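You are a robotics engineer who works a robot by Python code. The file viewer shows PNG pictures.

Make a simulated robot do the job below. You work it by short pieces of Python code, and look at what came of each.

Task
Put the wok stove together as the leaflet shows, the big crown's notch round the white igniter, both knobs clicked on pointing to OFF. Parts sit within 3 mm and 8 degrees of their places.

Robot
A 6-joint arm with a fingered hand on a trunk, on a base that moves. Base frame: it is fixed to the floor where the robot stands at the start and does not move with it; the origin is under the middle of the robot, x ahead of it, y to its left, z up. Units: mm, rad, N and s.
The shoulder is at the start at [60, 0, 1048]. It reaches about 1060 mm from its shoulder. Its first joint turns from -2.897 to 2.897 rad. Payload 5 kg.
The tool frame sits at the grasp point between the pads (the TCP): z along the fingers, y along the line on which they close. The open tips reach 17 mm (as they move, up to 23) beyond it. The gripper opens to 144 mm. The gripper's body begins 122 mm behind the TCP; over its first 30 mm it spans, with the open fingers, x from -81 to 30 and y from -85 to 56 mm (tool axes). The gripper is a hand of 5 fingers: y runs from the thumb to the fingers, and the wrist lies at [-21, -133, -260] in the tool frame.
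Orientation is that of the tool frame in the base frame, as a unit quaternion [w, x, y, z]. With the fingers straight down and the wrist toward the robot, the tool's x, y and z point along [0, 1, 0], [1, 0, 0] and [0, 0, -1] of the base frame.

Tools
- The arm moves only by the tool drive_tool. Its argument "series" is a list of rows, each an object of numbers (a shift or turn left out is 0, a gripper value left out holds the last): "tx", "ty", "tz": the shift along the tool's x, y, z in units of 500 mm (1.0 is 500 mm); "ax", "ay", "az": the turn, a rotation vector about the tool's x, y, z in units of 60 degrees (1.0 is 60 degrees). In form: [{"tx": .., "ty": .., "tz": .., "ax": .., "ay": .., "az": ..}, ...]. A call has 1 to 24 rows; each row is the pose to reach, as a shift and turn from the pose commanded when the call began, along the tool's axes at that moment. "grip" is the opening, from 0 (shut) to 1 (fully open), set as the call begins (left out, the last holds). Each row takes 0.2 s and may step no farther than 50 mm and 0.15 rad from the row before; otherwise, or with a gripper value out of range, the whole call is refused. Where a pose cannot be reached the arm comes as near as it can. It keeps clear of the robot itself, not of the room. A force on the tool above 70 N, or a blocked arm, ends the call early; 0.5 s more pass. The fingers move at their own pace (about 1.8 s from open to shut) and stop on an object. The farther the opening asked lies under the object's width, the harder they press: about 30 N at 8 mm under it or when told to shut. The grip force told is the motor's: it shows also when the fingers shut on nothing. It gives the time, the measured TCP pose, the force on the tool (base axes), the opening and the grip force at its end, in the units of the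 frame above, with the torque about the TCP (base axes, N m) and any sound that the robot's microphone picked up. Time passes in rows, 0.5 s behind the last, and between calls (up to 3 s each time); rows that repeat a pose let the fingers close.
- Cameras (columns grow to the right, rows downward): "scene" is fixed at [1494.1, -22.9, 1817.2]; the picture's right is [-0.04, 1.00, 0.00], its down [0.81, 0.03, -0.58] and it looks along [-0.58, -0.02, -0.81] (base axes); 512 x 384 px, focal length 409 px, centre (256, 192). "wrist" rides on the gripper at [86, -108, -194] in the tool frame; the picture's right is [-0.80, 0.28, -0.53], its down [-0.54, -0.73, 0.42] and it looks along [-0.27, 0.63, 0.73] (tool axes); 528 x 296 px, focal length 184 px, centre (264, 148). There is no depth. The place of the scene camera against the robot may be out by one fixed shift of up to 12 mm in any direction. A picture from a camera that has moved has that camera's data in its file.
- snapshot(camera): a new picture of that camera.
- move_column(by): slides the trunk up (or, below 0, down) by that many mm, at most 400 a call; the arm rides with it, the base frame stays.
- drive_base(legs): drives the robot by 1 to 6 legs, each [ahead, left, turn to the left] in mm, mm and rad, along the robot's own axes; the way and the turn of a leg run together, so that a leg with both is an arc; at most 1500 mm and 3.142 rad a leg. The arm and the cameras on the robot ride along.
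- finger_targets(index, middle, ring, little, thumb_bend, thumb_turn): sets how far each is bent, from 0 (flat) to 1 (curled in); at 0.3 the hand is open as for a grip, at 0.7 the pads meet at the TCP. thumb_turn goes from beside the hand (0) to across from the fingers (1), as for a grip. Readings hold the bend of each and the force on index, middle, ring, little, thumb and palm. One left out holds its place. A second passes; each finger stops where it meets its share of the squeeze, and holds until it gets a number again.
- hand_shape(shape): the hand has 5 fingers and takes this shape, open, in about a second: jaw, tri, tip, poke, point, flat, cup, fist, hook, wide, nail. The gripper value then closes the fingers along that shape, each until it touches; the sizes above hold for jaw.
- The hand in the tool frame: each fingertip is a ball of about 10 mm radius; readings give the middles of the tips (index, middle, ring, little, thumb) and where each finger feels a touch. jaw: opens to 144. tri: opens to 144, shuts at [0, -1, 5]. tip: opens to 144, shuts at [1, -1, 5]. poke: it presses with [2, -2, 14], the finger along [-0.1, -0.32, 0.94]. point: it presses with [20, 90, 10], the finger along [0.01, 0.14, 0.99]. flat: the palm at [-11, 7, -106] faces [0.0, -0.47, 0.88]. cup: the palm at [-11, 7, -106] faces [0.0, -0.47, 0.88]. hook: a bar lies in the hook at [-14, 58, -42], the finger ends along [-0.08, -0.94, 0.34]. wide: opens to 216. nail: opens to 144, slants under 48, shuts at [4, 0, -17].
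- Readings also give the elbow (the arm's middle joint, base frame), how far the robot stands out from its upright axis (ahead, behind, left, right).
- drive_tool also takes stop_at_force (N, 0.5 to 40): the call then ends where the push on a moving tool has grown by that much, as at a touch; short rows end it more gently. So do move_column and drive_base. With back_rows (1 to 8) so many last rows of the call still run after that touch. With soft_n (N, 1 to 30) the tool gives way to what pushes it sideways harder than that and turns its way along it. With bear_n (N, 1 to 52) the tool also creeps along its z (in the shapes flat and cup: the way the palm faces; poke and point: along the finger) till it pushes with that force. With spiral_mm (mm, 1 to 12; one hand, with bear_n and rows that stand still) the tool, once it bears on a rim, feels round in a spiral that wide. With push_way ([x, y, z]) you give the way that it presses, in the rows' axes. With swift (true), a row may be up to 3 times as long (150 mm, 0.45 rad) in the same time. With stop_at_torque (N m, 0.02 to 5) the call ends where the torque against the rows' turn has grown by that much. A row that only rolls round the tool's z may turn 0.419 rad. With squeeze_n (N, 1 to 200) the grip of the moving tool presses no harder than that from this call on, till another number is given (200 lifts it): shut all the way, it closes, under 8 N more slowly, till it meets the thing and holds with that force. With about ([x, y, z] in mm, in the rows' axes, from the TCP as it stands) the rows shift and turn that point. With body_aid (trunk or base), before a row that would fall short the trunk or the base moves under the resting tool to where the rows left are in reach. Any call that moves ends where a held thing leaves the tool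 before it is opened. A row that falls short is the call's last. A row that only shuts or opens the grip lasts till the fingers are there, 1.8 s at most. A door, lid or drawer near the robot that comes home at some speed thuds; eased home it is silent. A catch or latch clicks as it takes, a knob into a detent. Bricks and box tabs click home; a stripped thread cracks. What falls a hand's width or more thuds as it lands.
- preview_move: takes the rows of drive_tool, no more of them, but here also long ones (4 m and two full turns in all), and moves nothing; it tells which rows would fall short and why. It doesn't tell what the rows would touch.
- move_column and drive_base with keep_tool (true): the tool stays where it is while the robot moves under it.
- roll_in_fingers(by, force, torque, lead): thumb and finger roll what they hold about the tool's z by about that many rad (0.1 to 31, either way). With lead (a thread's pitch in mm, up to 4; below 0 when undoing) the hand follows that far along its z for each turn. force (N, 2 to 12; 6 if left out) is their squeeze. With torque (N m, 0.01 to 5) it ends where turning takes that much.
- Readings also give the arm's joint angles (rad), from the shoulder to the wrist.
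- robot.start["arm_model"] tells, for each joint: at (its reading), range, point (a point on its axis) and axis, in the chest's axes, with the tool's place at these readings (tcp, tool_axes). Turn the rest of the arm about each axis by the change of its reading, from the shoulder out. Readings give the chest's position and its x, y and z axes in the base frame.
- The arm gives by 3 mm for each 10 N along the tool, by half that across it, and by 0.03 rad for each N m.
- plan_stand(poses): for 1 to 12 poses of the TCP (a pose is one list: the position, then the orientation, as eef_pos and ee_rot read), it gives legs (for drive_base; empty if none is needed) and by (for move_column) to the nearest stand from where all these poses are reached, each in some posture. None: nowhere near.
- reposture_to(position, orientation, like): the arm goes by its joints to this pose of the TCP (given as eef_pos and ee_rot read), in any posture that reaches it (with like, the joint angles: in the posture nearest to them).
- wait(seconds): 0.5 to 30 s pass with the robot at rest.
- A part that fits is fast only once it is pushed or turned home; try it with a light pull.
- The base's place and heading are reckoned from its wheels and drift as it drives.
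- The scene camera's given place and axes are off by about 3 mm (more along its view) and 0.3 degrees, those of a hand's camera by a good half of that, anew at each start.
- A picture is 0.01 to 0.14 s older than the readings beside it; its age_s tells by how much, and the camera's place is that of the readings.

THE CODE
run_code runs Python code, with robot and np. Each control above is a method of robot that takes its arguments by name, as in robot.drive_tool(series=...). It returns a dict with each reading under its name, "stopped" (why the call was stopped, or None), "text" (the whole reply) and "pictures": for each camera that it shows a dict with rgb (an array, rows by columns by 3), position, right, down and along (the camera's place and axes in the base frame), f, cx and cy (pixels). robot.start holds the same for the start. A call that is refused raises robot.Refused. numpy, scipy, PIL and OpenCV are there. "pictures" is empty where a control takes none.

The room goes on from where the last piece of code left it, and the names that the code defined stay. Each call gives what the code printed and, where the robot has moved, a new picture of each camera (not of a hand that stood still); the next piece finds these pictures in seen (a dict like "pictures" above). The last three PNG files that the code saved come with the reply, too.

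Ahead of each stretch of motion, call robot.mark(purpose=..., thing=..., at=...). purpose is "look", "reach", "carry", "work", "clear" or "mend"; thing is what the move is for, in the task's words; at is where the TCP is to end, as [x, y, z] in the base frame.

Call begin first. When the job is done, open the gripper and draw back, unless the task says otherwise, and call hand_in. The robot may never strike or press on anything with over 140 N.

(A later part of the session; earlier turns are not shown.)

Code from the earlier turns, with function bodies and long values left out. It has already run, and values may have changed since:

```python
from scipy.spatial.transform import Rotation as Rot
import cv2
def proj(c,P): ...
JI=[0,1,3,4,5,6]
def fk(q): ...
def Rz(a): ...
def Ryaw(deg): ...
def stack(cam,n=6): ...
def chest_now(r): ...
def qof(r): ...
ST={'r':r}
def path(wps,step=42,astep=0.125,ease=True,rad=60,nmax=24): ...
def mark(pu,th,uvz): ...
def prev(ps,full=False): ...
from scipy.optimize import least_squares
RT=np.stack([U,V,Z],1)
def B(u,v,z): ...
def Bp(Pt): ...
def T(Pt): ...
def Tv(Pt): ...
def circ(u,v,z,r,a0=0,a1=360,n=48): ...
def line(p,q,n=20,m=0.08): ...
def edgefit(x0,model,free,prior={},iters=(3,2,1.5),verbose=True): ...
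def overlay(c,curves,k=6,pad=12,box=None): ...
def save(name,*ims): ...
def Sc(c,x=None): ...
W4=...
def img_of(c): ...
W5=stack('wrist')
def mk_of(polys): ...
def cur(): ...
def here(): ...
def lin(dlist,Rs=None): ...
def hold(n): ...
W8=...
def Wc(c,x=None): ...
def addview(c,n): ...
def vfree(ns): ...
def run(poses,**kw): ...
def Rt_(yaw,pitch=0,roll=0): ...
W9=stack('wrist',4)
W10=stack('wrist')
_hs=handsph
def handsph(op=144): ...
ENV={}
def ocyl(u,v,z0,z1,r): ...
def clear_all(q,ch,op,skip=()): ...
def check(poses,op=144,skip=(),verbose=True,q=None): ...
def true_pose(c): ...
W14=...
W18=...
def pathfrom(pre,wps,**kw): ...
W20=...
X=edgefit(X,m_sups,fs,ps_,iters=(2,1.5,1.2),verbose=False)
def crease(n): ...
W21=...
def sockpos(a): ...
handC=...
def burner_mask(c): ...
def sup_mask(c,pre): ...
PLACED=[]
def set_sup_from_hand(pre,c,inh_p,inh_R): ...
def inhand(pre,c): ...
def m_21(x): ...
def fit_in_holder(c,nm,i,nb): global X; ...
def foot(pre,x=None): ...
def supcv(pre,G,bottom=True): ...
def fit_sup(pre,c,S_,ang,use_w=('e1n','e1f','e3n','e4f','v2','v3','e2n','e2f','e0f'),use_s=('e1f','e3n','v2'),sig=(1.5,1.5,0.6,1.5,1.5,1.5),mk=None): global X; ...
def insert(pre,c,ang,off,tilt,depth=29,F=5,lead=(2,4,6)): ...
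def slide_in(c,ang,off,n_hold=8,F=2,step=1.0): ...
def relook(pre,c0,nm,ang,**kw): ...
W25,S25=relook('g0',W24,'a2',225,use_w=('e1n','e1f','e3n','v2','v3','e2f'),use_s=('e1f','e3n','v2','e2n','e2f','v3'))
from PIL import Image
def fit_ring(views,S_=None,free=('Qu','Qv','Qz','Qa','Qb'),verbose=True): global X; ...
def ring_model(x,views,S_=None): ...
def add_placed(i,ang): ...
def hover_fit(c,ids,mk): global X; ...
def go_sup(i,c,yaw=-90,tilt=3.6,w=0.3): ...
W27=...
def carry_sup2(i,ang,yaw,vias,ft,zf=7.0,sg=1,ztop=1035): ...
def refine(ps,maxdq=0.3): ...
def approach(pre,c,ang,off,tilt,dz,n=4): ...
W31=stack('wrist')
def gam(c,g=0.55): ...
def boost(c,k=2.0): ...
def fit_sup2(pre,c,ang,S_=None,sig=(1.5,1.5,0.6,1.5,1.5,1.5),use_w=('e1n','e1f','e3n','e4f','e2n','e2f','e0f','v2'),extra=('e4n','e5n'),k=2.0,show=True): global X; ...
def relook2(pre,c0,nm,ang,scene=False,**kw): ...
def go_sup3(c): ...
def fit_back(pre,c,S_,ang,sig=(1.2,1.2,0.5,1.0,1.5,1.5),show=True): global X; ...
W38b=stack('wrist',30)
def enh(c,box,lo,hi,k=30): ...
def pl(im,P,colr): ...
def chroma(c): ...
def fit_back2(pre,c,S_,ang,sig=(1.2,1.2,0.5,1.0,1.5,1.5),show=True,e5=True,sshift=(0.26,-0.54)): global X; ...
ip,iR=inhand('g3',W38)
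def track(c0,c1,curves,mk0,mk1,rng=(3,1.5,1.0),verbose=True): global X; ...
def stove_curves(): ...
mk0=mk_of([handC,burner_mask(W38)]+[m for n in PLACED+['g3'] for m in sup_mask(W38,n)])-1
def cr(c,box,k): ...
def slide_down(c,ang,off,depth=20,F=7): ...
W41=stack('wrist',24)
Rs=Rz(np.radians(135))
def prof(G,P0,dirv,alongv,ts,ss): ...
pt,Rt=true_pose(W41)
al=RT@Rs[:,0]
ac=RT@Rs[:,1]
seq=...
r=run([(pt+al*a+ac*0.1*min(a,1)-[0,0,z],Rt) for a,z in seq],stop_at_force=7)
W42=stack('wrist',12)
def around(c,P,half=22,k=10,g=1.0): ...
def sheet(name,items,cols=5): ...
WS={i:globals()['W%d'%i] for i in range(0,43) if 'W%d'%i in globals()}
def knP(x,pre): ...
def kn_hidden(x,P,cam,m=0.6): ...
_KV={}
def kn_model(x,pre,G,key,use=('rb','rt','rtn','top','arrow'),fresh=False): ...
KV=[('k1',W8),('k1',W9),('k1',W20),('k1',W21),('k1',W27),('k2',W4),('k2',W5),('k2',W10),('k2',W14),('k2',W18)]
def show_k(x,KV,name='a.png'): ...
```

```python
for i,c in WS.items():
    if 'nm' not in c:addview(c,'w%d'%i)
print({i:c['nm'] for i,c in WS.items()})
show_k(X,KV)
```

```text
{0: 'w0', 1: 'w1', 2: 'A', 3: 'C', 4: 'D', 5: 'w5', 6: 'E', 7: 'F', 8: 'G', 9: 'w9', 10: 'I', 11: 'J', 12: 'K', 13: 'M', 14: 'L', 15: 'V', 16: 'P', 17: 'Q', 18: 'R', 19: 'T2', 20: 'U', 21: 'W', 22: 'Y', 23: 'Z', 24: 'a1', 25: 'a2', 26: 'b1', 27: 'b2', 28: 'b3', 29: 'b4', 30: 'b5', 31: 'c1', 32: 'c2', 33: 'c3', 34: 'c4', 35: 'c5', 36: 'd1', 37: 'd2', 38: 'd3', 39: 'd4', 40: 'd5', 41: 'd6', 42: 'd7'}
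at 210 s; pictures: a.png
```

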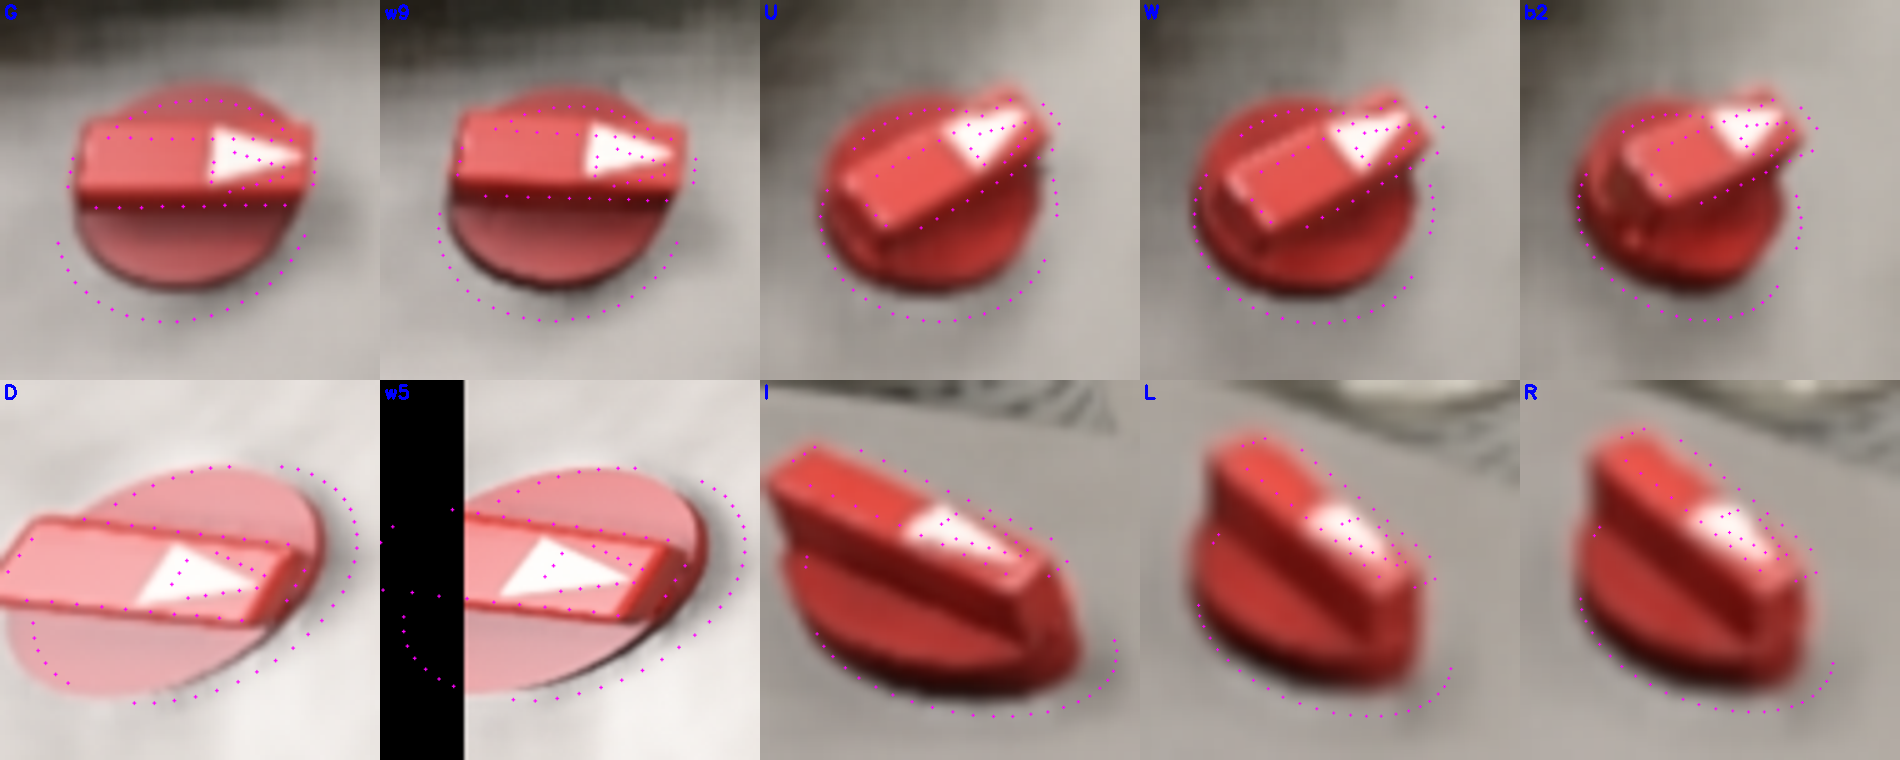

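```python
X.update(k1u=702,k1v=-311.5,k2u=1171,k2v=-257,nrb=18.8,nrt=18.8,nzb=13.0,k1z=903,k2z=903,nzr=26.5,nhl=17.5)
def kfit(x0,KV,free,prior,iters,**kw):
    def m(x):
        L=[]
        for p,c in KV:
            G=Wc(c,x);L+=[(c['nm']+n_,G,cv,None) for n_,cv in kn_model(x,p,G,(p,c['nm'],id(c)),**kw)]
        return L
    return edgefit(x0,m,free,prior,iters=iters,verbose=False),m
_KV.clear()
vn=[c['nm'] for p,c in KV];pr={n+'_'+k:(X[n+'_'+k],0.5 if k in'xyz' else 0.06) for n in vn for k in'xyzabc'};pr.update({'w9_'+k:(0,1.0 if k in'xyz' else .1) for k in'xyzabc'});pr.update({'w5_'+k:(0,1.0 if k in'xyz' else .1) for k in'xyzabc'})
geo=['k1u','k1v','k1t','k2u','k2v','k2t','nrb','nrt','nzb','nhl','nhw','nzr','nxa','nwa','nxb','k1z','k2z']
pr.update(k1z=(902,1.5),k2z=(902,1.5))
Y,m=kfit(X,KV,geo+vfree(vn),pr,(3,2))
_KV.clear()
Y,m=kfit(Y,KV,geo+vfree(vn),pr,(2,1.3))
print({k:round(float(Y[k]),2) for k in geo})
show_k(Y,KV)
```

```text
{'k1u': 702.44, 'k1v': -313.59, 'k1t': -110.22, 'k2u': 1171.88, 'k2v': -256.7, 'k2t': -127.05, 'nrb': 19.1, 'nrt': 18.87, 'nzb': 11.17, 'nhl': 17.2, 'nhw': 5.59, 'nzr': 27.03, 'nxa': 1.65, 'nwa': 4.75, 'nxb': 16.92, 'k1z': 901.27, 'k2z': 899.28}
at 210 s; pictures: a.png
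```

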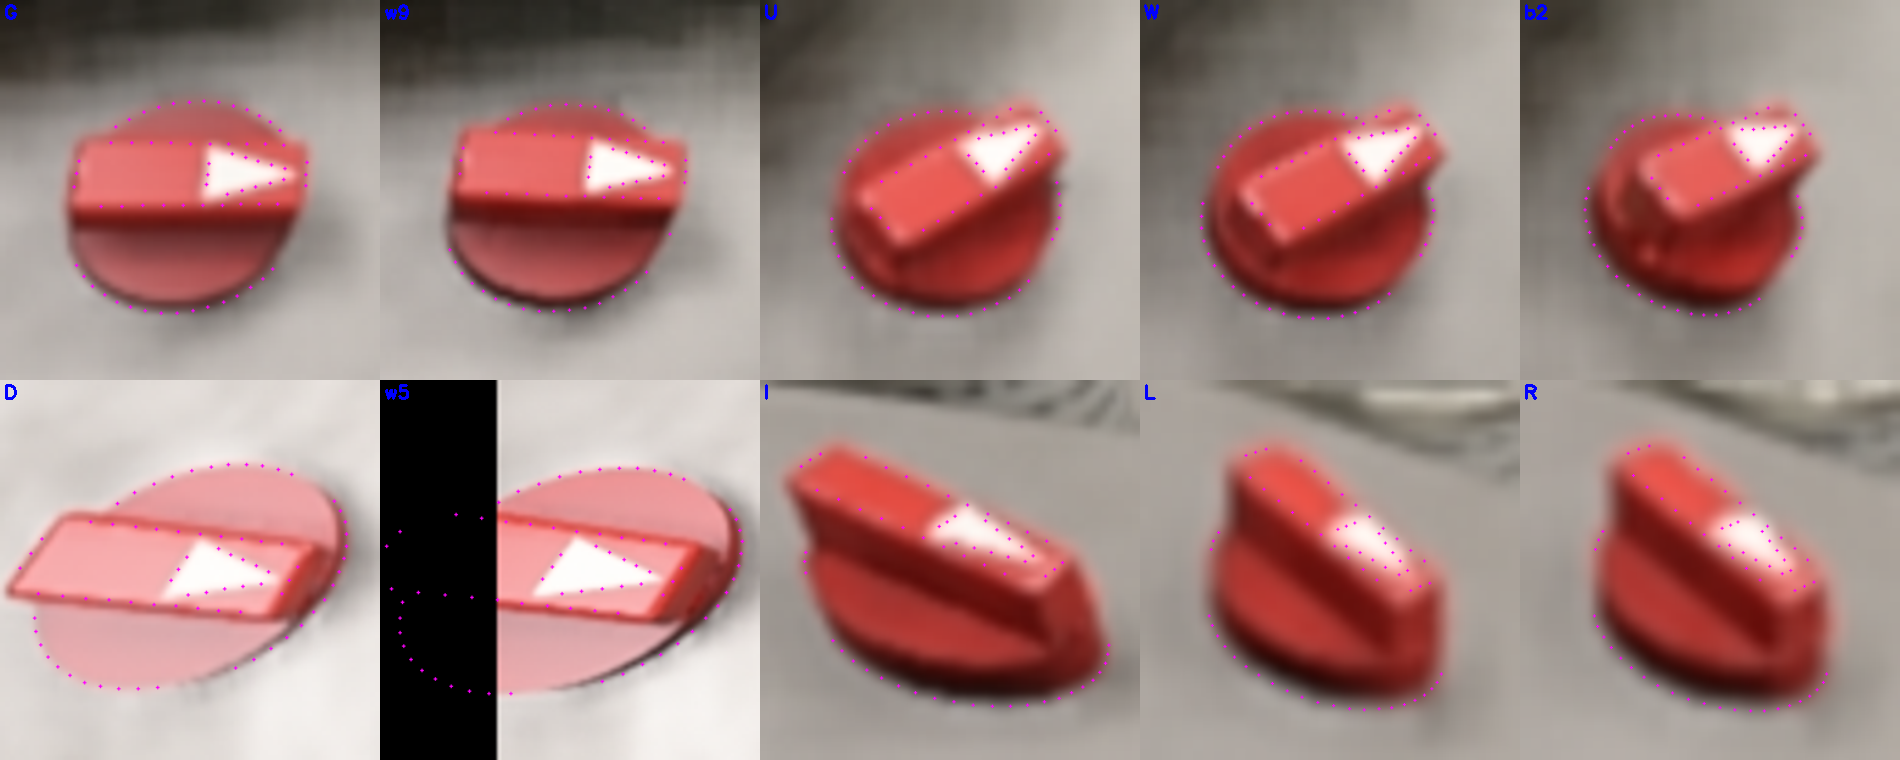

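```python
Y.update(k1z=900.5,k2z=900.5);g2=[k for k in geo if k not in('k1z','k2z')]
Y,m=kfit(Y,KV,g2+vfree(vn),pr,(1.5,1.2));print({k:round(float(Y[k]),2) for k in geo})
for k in geo:X[k]=Y[k]
sheet('a.png',[('W%d'%i,around(Wc(c),(835,-263,977),11,12)) for i,c in WS.items()],7)
sheet('b.png',[('W%d'%i,around(Wc(c),(915,-263,977),11,12)) for i,c in WS.items()],7)
```

```text
{'k1u': 702.5, 'k1v': -313.83, 'k1t': -110.24, 'k2u': 1171.41, 'k2v': -256.78, 'k2t': -127.08, 'nrb': 19.11, 'nrt': 18.89, 'nzb': 11.15, 'nhl': 17.33, 'nhw': 5.62, 'nzr': 26.91, 'nxa': 1.62, 'nwa': 4.73, 'nxb': 16.96, 'k1z': 900.5, 'k2z': 900.5}
at 210 s; pictures: a.png, b.png
```

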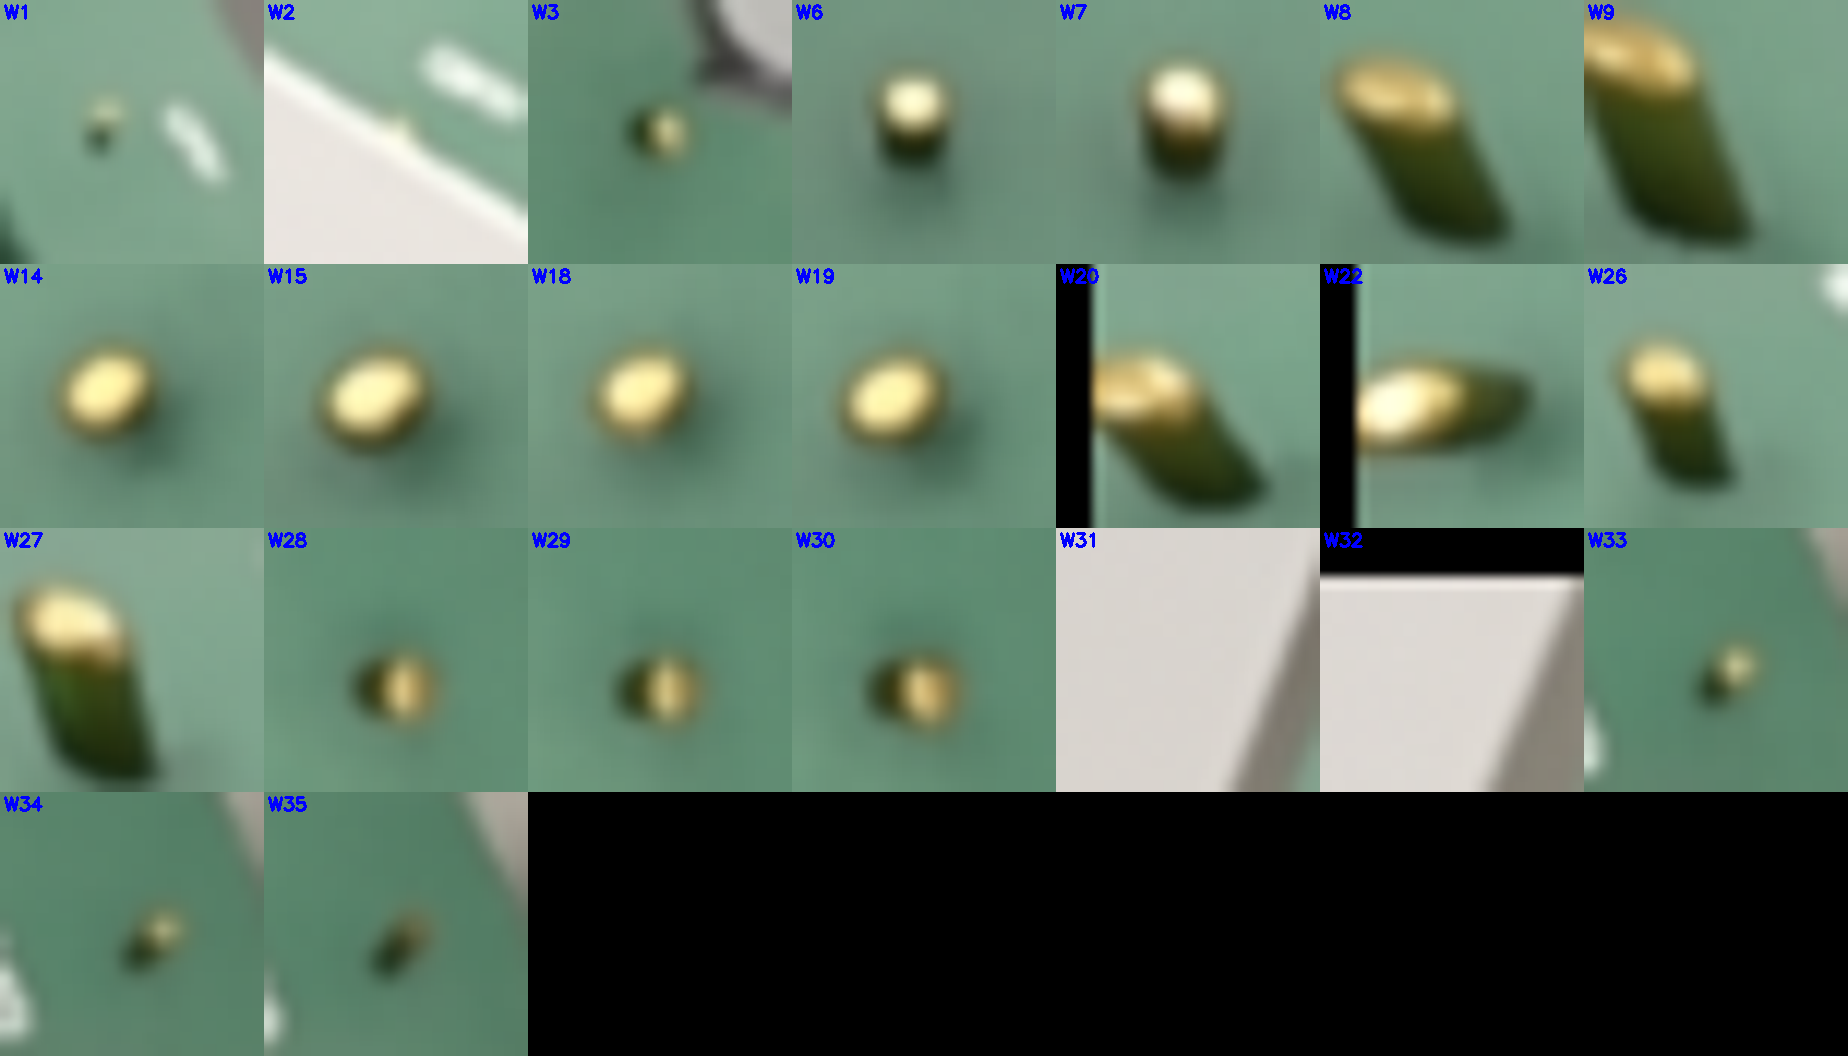

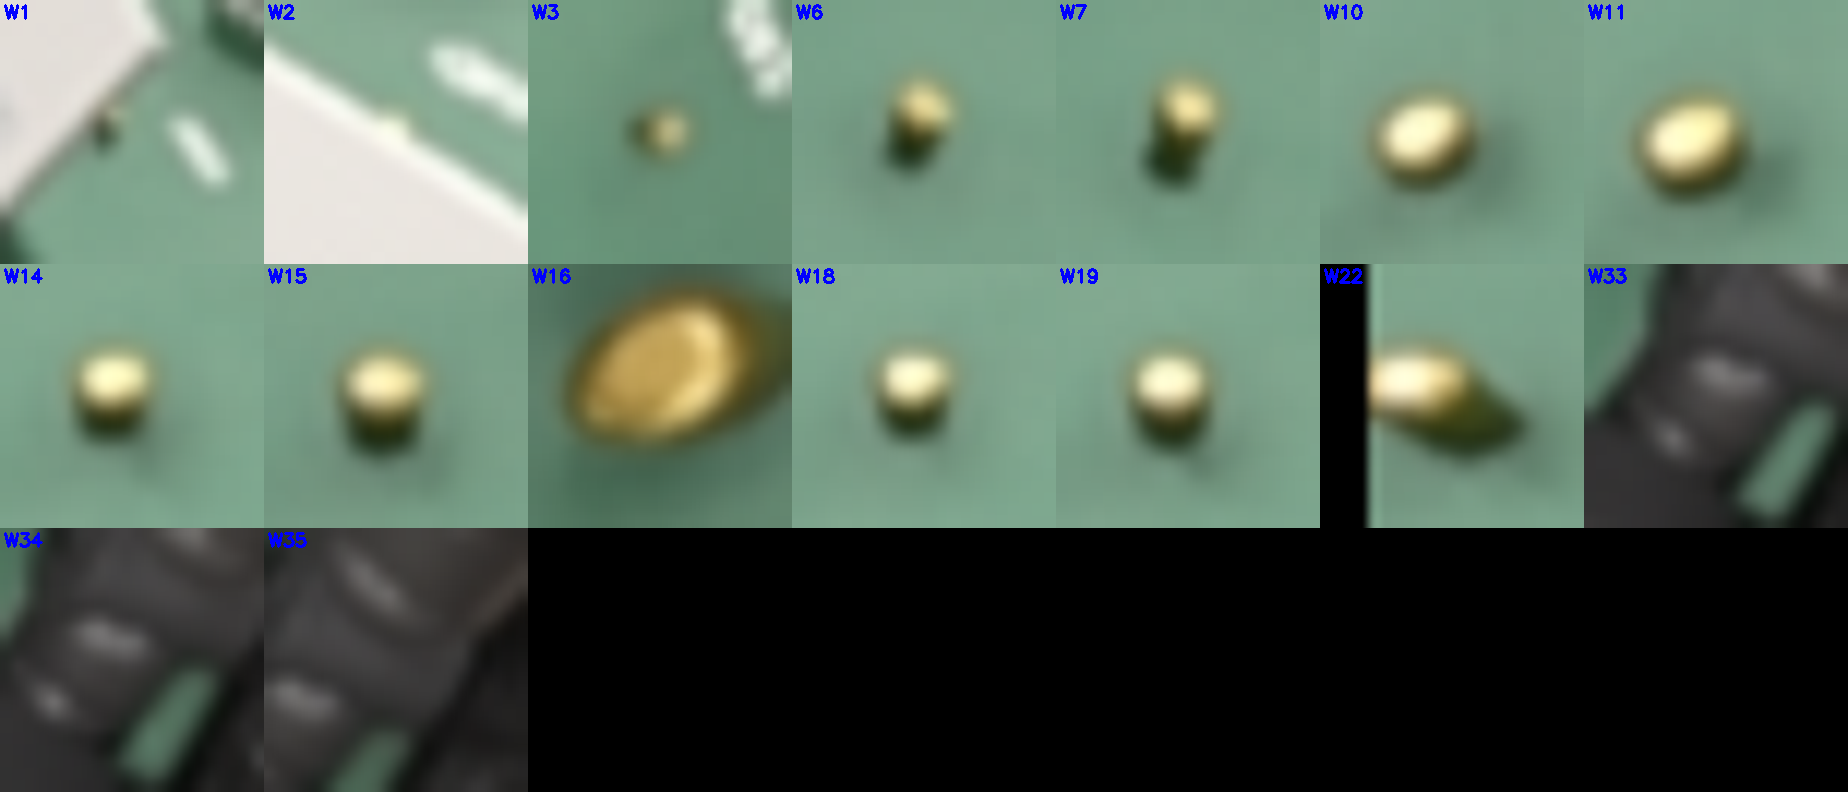

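```python
def gold_c(c,P,half=6):
    G=Wc(c);uv=proj(G,Bp(np.array(P,float)));f=img_of(c)
    for it in range(3):
        x0,y0=int(round(uv[0]))-half,int(round(uv[1]))-half
        if x0<0 or y0<0:return None
        w=f[y0:y0+2*half,x0:x0+2*half,0];bg=np.median(np.r_[w[0],w[-1],w[:,0],w[:,-1]]);w=np.clip(w-bg-0.15*(w.max()-bg),0,0.55*(w.max()-bg))
        yy,xx=np.mgrid[y0:y0+2*half,x0:x0+2*half]+0.5;uv=np.array([(w*xx).sum(),(w*yy).sum()])/w.sum()
    return uv
STEM={}
for nm,P,ids in(('t1',(835,-263,983),(3,6,7,8,14,15,18,19,26,27,28,29,30,33,34)),('t2',(915,-263,983),(3,6,7,10,11,14,15,18,19))):
    obs=[(i,Wc(WS[i]),gold_c(WS[i],P,8 if i in(8,27) else 6)) for i in ids]
    res=lambda p:np.concatenate([(proj(G,Bp(p))-uv)*((Bp(p)-G['position'])@G['along'])/G['f'] for i,G,uv in obs])
    o=least_squares(res,np.array(P,float),loss='soft_l1',f_scale=0.4);STEM[nm]=o.x
    print(nm,o.x,[(i,tuple(e.round(1))) for (i,_,_),e in zip(obs,res(o.x).reshape(-1,2))])
    d=Rz(np.radians(X['bth'])).T@(o.x-[X['bu'],X['bv'],X['bz']]);print('  on the stove',d)
```

```text
t1 [ 836.215 -261.077  979.808] [(3, (np.float64(-0.8), np.float64(1.1))), (6, (np.float64(0.3), np.float64(0.1))), (7, (np.float64(0.2), np.float64(-0.0))), (8, (np.float64(-0.6), np.float64(-0.1))), (14, (np.float64(0.3), np.float64(-0.5))), (15, (np.float64(0.1), np.float64(-0.3))), (18, (np.float64(0.1), np.float64(-0.1))), (19, (np.float64(0.2), np.float64(-0.3))), (26, (np.float64(0.9), np.float64(0.3))), (27, (np.float64(0.6), np.float64(0.0))), (28, (np.float64(0.3), np.float64(0.3))), (29, (np.float64(0.3), np.float64(0.3))), (30, (np.float64(0.7), np.float64(0.2))), (33, (np.float64(0.2), np.float64(-0.3))), (34, (np.float64(-0.4), np.float64(0.3)))]
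  on the stove [-39.695 146.027  10.426]
t2 [ 915.636 -261.4    981.152] [(3, (np.float64(-12.7), np.float64(11.8))), (6, (np.float64(-0.2), np.float64(-0.1))), (7, (np.float64(0.1), np.float64(-0.3))), (10, (np.float64(0.1), np.float64(0.0))), (11, (np.float64(0.1), np.float64(-0.1))), (14, (np.float64(0.2), np.float64(-0.1))), (15, (np.float64(-0.0), np.float64(-0.0))), (18, (np.float64(0.1), np.float64(0.1))), (19, (np.float64(0.2), np.float64(0.0)))]
  on the stove [ 39.726 145.918  11.771]
at 210 s; pictures: none, as the robot has not moved
```

```python
ENV['knob1']=ocyl(702.5,-313.8,900,927.5,19);ENV['knob2']=ocyl(1171.4,-256.8,900,927.5,19)
ENV['stem1']=ocyl(836.2,-261.1,969,981.5,4);ENV['stem2']=ocyl(915.6,-261.4,969,981.5,4)
q0=qof(ST['r'])
def test(uvz,R,op,skip,via=None):
    c0=cur();ps=path(([via] if via else [])+[((uvz[0],uvz[1],1120),R),(uvz,R)]);qs=check(ps,op,verbose=False);q=qs[-1]
    cl=clear_all(q,chest_now(ST['r']),op,skip);print(uvz,['%s %.0f'%(k,v) for k,v in sorted(cl.items(),key=lambda a:a[1])[:5]],q.round(2));return q
for op in(26,12):
    test((702.5,-313.8,928),Ryaw(-200.2),op,('knob1',))
    test((702.5,-313.8,928),Rt_(-200.2,8),op,('knob1',))
    test((702.5,-313.8,928),Rt_(-200.2,-8),op,('knob1',))
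    test((1171.4,-256.8,928),Ryaw(-217.1),op,('knob2',))
    test((836.2,-261.1,998),Ryaw(-180),op,('stem1',))
    test((915.6,-261.4,998),Ryaw(-180),op,('stem2',))
```

```text
(702.5, -313.8, 928) ['blk0 36', 'table 38', 'board 43', 'P1 45', 'A1 45'] [-0.96  1.38  1.17 -2.36  0.93  3.  ]
(702.5, -313.8, 928) ['blk0 26', 'table 27', 'blk1 34', 'board 36', 'stove 55'] [-0.9   1.34  1.2  -2.19  0.82  3.  ]
(702.5, -313.8, 928) ['P1 30', 'A1 30', 'A2 42', 'blk0 47', 'smallcrown 47'] [-1.03  1.42  1.13 -2.51  1.06  3.  ]
(1171.4, -256.8, 928) ['gusset 44', 'table 49', 'stove 57', 'P2 81', 'A2 81'] [-1.66  1.45  1.02 -2.17  1.55  3.  ]
(836.2, -261.1, 998) ['A1 7', 'P1 7', 'sock135 37', 'stove 38', 'gusset 54'] [-1.2   1.01  1.53 -2.36  0.85  3.  ]
(915.6, -261.4, 998) ['stem1 29', 'A1 37', 'P1 37', 'stove 40', 'burner 49'] [-1.36  1.03  1.5  -2.35  0.97  3.  ]
(702.5, -313.8, 928) ['table 41', 'blk0 41', 'P1 45', 'A1 45', 'board 47'] [-0.96  1.38  1.17 -2.36  0.93  3.  ]
(702.5, -313.8, 928) ['blk0 30', 'table 30', 'blk1 36', 'board 39', 'stove 56'] [-0.9   1.34  1.2  -2.19  0.82  3.  ]
(702.5, -313.8, 928) ['P1 30', 'A1 30', 'A2 42', 'smallcrown 47', 'blk0 51'] [-1.03  1.42  1.13 -2.51  1.06  3.  ]
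(1171.4, -256.8, 928) ['gusset 45', 'table 52', 'stove 60', 'P2 81', 'A2 81'] [-1.66  1.45  1.02 -2.17  1.55  3.  ]
(836.2, -261.1, 998) ['A1 10', 'P1 10', 'sock135 40', 'stove 40', 'gusset 58'] [-1.2   1.01  1.53 -2.36  0.85  3.  ]
(915.6, -261.4, 998) ['stem1 32', 'A1 41', 'P1 41', 'stove 42', 'burner 52'] [-1.36  1.03  1.5  -2.35  0.97  3.  ]
at 210 s; pictures: none, as the robot has not moved
```

```python
q0=np.array(robot.start['arm_model']['at'])[JI]
ch=chest_now(ST['r']);p_,R_,_,_=fk(qof(ST['r']));print(T(ch[0]+ch[1]@p_),here())
for op in(26,12):
    test((702.5,-313.8,928),Ryaw(-200.2),op,('knob1','table'))
    test((702.5,-313.8,928),Rt_(-200.2,8),op,('knob1','table'))
    test((702.5,-313.8,928),Rt_(-200.2,-8),op,('knob1','table'))
    test((1171.4,-256.8,928),Ryaw(-217.1),op,('knob2','table'))
    test((836.2,-261.1,998),Ryaw(-180),op,('stem1','stove'))
    test((915.6,-261.4,998),Ryaw(-180),op,('stem2','stove'))
```

```text
[ 952.308 -482.776 1027.271] [ 950.338 -481.703 1026.303]
(702.5, -313.8, 928) ['stove 2', 'P1 16', 'A1 16', 'sock135 28', 'board 43'] [ 0.19  0.64  1.66 -1.09  1.28  1.82]
(702.5, -313.8, 928) ['stove 6', 'P1 33', 'A1 33', 'sock135 33', 'blk0 37'] [ 0.26  0.6   1.68 -0.93  1.18  1.72]
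(702.5, -313.8, 928) ['stove -3', 'P1 -1', 'A1 -1', 'sock135 23', 'board 47'] [ 0.13  0.69  1.64 -1.24  1.41  1.88]
(1171.4, -256.8, 928) ['gusset 76', 'leaf 97', 'stove 106', 'sock45 159', 'P2 163'] [-0.56  0.82  1.35 -0.84  1.93  2.22]
(836.2, -261.1, 998) ['sock135 29', 'P1 30', 'A1 30', 'leaf 38', 'stem2 40'] [-0.05  0.28  2.03 -1.11  1.22  1.77]
(915.6, -261.4, 998) ['stem1 30', 'A2 34', 'P2 34', 'leaf 38', 'sock45 43'] [-0.22  0.3   1.99 -1.08  1.33  1.83]
(702.5, -313.8, 928) ['stove 6', 'P1 16', 'A1 16', 'sock135 31', 'board 47'] [ 0.19  0.64  1.66 -1.09  1.28  1.82]
(702.5, -313.8, 928) ['stove 10', 'P1 33', 'A1 33', 'sock135 37', 'blk0 41'] [ 0.26  0.6   1.68 -0.93  1.18  1.72]
(702.5, -313.8, 928) ['P1 -1', 'A1 -1', 'stove -1', 'sock135 25', 'board 51'] [ 0.13  0.69  1.64 -1.24  1.41  1.88]
(1171.4, -256.8, 928) ['gusset 80', 'leaf 97', 'stove 110', 'sock45 160', 'P2 165'] [-0.56  0.82  1.35 -0.84  1.93  2.22]
(836.2, -261.1, 998) ['A1 30', 'P1 30', 'sock135 30', 'leaf 38', 'stem2 44'] [-0.05  0.28  2.03 -1.11  1.22  1.77]
(915.6, -261.4, 998) ['stem1 34', 'A2 34', 'P2 34', 'leaf 38', 'sock45 44'] [-0.22  0.3   1.99 -1.08  1.33  1.83]
at 210 s; pictures: none, as the robot has not moved
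```

```python
S42=stack('scene',12)
def hand_ov(G,pose,op,box,k,idx=None):
    H=handsph(op);im=np.array(Image.fromarray(boost(G)['rgb']).crop(box).resize(((box[2]-box[0])*k,(box[3]-box[1])*k),Image.BICUBIC))
    for j,h_ in enumerate(H):
        if idx is not None and j not in idx:continue
        P_=pose[0]+pose[1]@h_[:3];uv=(proj(G,P_)-box[:2])*k;rr=G['f']*h_[3]/((P_-G['position'])@G['along'])*k
        cv2.circle(im,(int(uv[0]),int(uv[1])),int(rr),(255,0,255),1)
    return im
nH=len(handsph(12));print(nH,handsph(12)[36:42])
save('a.png',hand_ov(Sc(S42),true_pose(W42),11,(205,180,295,265),14,range(36,42)))
save('b.png',hand_ov(Wc(W42),true_pose(W42),11,(225,130,385,250),7,range(36,42)))
print(Tv(true_pose(W42)[1][:,0]),T(Sc(S42)['position']))
```

```text
55 [[   0.    -15.      4.     10.  ]
 [   1.    -29.75  -14.     11.  ]
 [   3.    -34.5   -32.     12.  ]
 [   8.    -35.5   -55.     15.  ]
 [  12.    -34.5   -80.     19.  ]
 [   8.    -45.   -110.     24.  ]]
[ 0.691 -0.722 -0.006] [1364.215 -615.352 1812.287]
at 210 s; pictures: a.png, b.png
```

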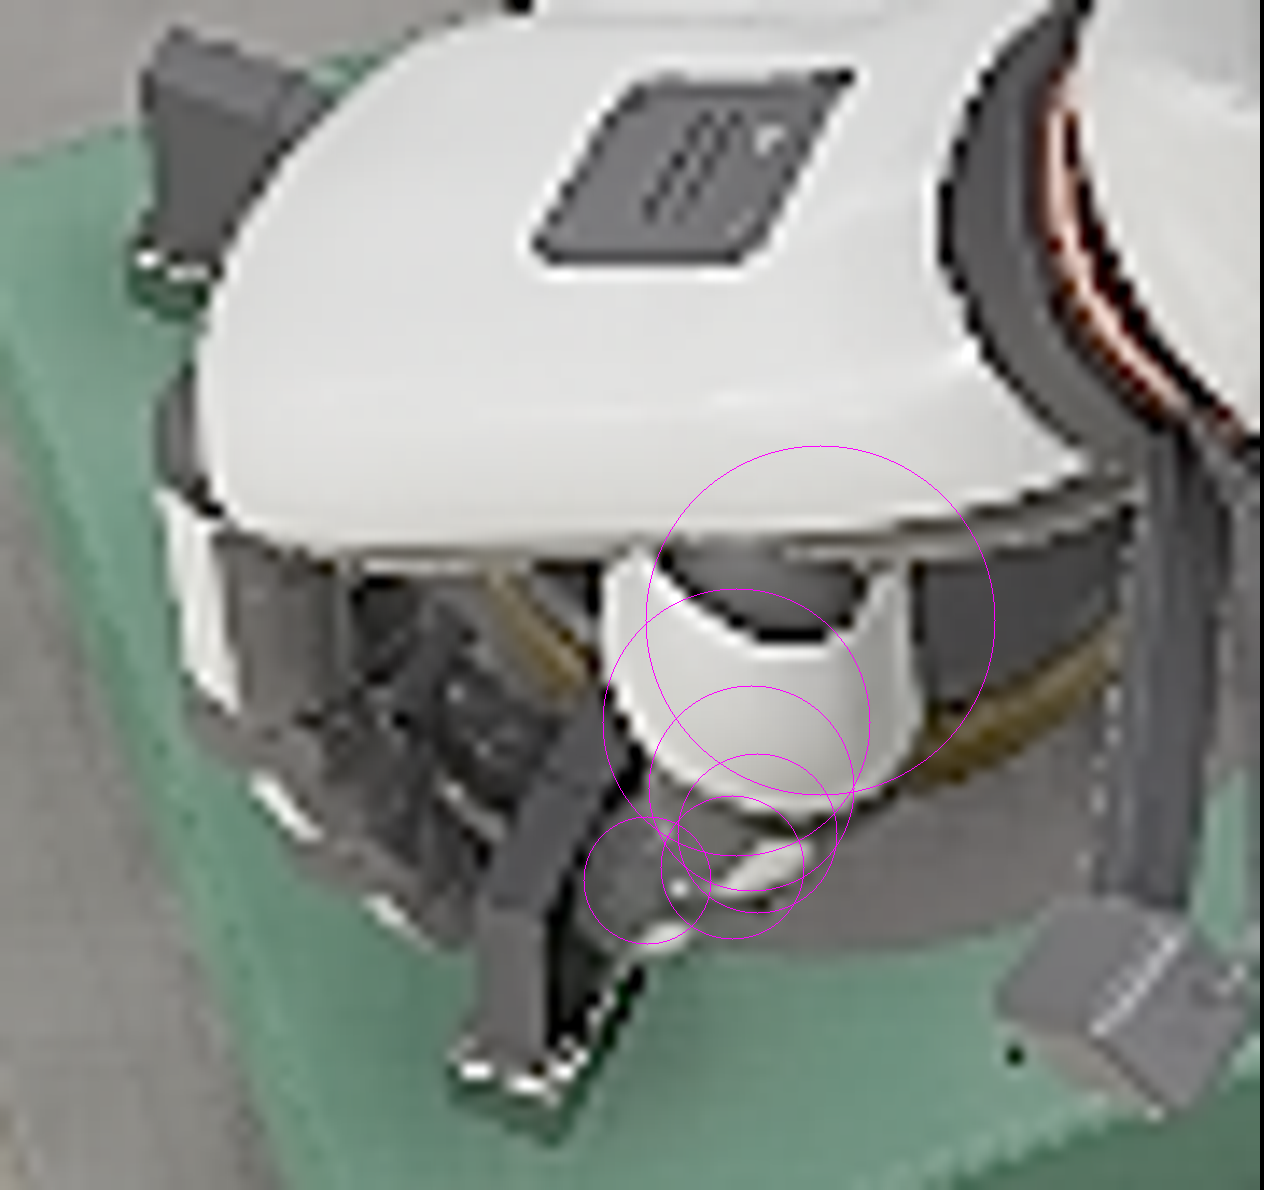

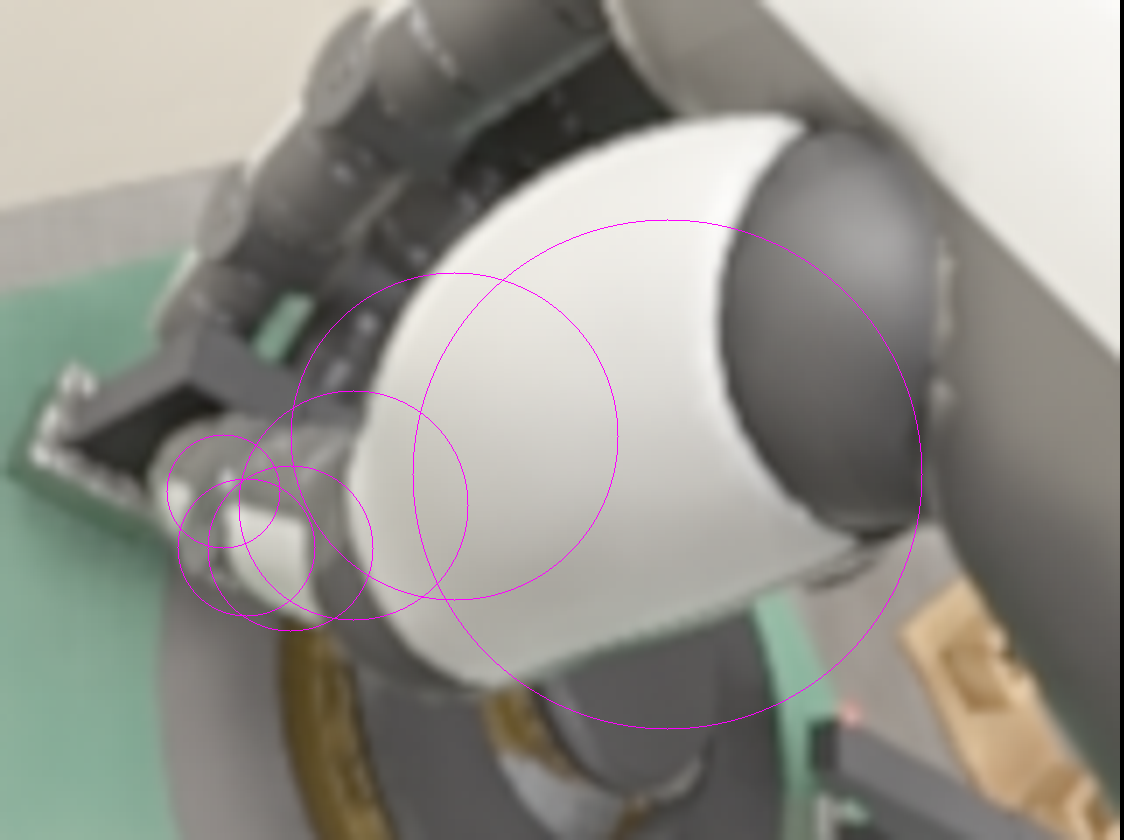

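```python
def side(c,x=3.0,sc=6):
    G=Wc(c);p_,R_=true_pose(c);ys=np.arange(-100,30,1/sc);zs=np.arange(-130,30,1/sc);Yy,Zz=np.meshgrid(ys,zs)
    Pw=p_+np.stack([np.full_like(Yy,x),Yy,Zz],-1)@R_.T;uv=proj(G,Pw)
    im=cv2.remap(boost(c)['rgb'],(uv[...,0]-.5).astype(np.float32),(uv[...,1]-.5).astype(np.float32),cv2.INTER_CUBIC)
    for y in range(-100,30,10):
        cv2.line(im,((y+100)*sc,0),((y+100)*sc,im.shape[0]),(0,200,255),1);cv2.putText(im,str(y),((y+100)*sc+2,12),0,0.45,(255,0,0),1)
    for z in range(-130,30,10):
        cv2.line(im,(0,(z+130)*sc),(im.shape[1],(z+130)*sc),(0,200,255),1);cv2.putText(im,str(z),(2,(z+130)*sc-2),0,0.45,(255,0,0),1)
    return im
save('a.png',side(W25),side(W31))
```

```text
at 210 s; pictures: a.png
```

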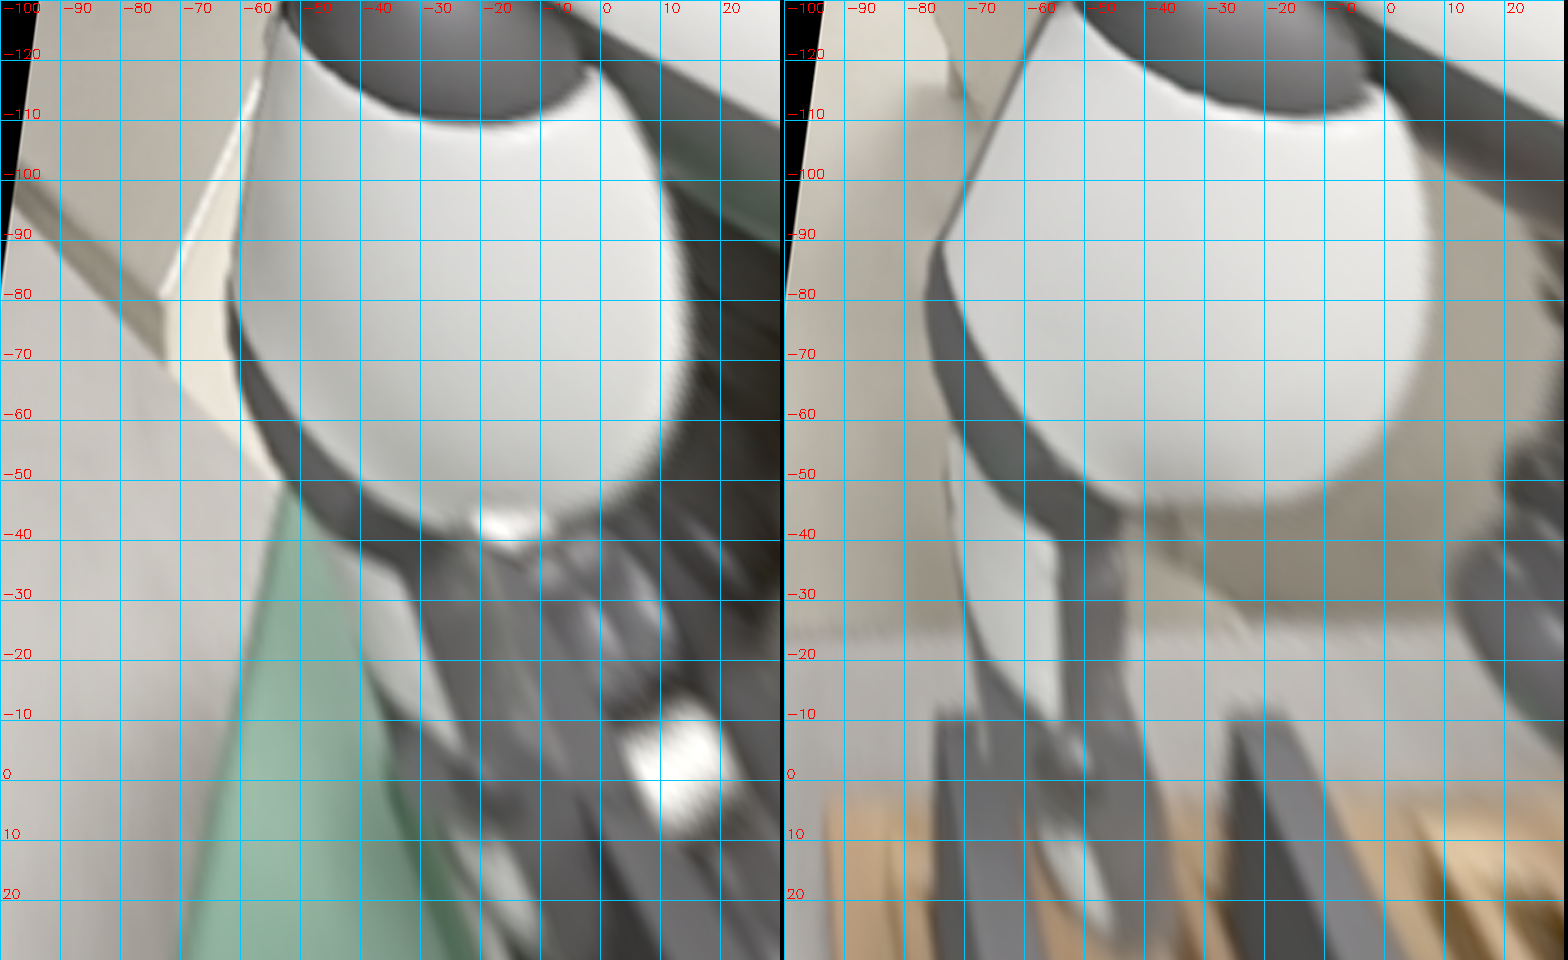

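```python
_hs_old=_hs
def handsph(op=144):
    H=_hs_old(op).copy();H[:10,0]=np.linspace(14,12,10);t=max(0,int(round(op/4)*4)/2+11-15.5)
    ex=[[12,15,-105,20],[8,-15,-125,22],[3,-35-0.83*t,-42,11.5],[4,-41-0.62*t,-60,14],[5,-44-0.5*t,-77,16.5]]
    return np.vstack([H,ex])
ST['cmd']=(0.5*(true_pose(W42)[0]+cur()[0]),cur()[1]);h=here();R0=cur()[1];print(h)
def knob_grasp(pre,off=(0,-0.7)):
    yaw=X[pre+'t']-90;Rg=Ryaw(yaw);g=np.array([X[pre+'u'],X[pre+'v'],0])-Tv(Rg@np.array([*off,0]));return g,Rg,yaw
g,Rg,yaw=knob_grasp('k2');g[2]=958;print(g,yaw)
p1=hold(2)+lin([(0,0,5),(0,0,15),(0,0,29)])
ps=pathfrom(p1,[((h[0]+14,h[1]+8,1074),R0),((1075,-370,1055),Ryaw(-180)),((g[0]-6,g[1]-6,1000),Ryaw(yaw+4)),((g[0],g[1],974),Rg)],step=44,rad=40)+[(B(g[0],g[1],z),Rg) for z in(965,960,958)]
ps=refine(ps);print(len(ps));check(ps[2:],32);prev(ps+[(B(g[0],g[1],928),Rg)])
for p_,R_ in ps:print(T(p_).round(0),end=' ')
```

```text
[ 950.353 -481.525 1027.646]
[1170.855 -256.355  958.   ] -217.0828563156001
21
rows 19 clear ['A3 9@0', 'P3 9@0', 'knob2 17@18', 'burner 31@0'] max dq 0.13 err 0.0001 min q6 0.96 min q2 0.52 q end [-0.56  0.78  1.34 -0.87  2.    2.18]
every row is in reach
[ 950. -482. 1028.] [ 950. -482. 1028.] [ 950. -482. 1033.] [ 950. -482. 1043.] [ 950. -482. 1057.] [ 965. -472. 1070.] [ 986. -453. 1070.] [1004. -436. 1067.] [1022. -419. 1064.] [1040. -402. 1061.] [1058. -385. 1058.] [1077. -367. 1052.] [1096. -345. 1042.] [1115. -322. 1030.] [1135. -298. 1018.] [1154. -276. 1006.] [1167. -260.  989.] [1171. -256.  974.] [1171. -256.  965.] [1171. -256.  960.] [1171. -256.  958.]
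at 210 s; pictures: scene, wrist
```

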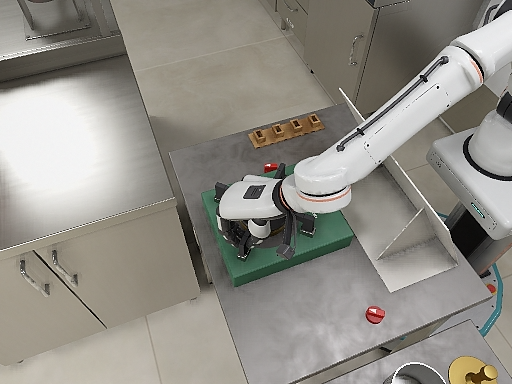

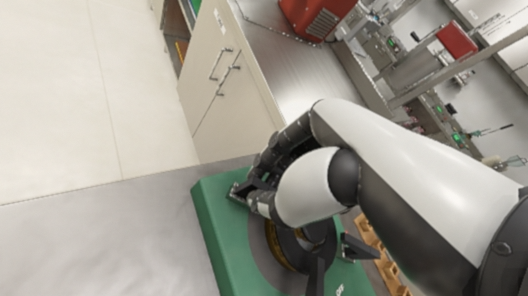

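```python
mark('clear','pan support',(h[0],h[1],1057))
r=run(ps[:5],grip=34/144);print(r['finger forces'],r['fingertips'])
mark('reach','knob',g)
r=run(ps[5:]);print(r['fingertips'])
W43=stack('wrist',10);addview(W43,'e1');S43=stack('scene',12)
G=Wc(W43);save('a.png',overlay(G,[cv for n_,cv in kn_model(X,'k2',G,('k2','e1'))],14,pad=22))
Image.fromarray(S43['rgb']).crop((190,160,420,340)).resize((1380,1080),Image.BICUBIC).save('s.png')
```

```text
t 213.0 stop None uvz [ 950.8 -483.6 1053. ] yaw -136.1 z [-0.013 -0.005 -1.   ] F(uvz) [ 0.6 -0.2  0.6] M [0.02 0.01 0.  ] w 32.9 gf 0.0 trunk [-585.0, 5.0]
  cmd [ 950.4 -481.5 1056.6] cam-cmd [ 0.2 -1.3 -3.3] [0.14 0.01 0.24] read-cmd [ 0.4 -2.  -3.6]
[0.0, 0.1, 0.1, 0.0, 0.0, 0.0] [[12.9, 27.1, 5.3], [-12.9, 27.2, 6.6], [-36.4, -10.7, -79.5], [-51.0, -12.0, -88.2], [-1.3, -29.6, 4.7]]
t 216.6 stop None uvz [1169.5 -256.7  956.6] yaw 143.0 z [-0.004  0.007 -1.   ] F(uvz) [-0.3 -0.2  0. ] M [ 0.02 -0.01  0.02] w 32.9 gf 0.0 trunk [-585.0, 5.0]
  cmd [1170.9 -256.4  958. ] cam-cmd [ 0.   1.  -1.7] [ 0.47  0.21 -0.05] read-cmd [-1.4 -0.3 -1.4]
[[12.9, 27.1, 5.3], [-12.9, 27.2, 6.6], [-36.4, -10.7, -79.5], [-51.0, -12.0, -88.2], [-1.3, -29.6, 4.7]]
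at 217 s; pictures: scene, wrist, a.png, s.png
```

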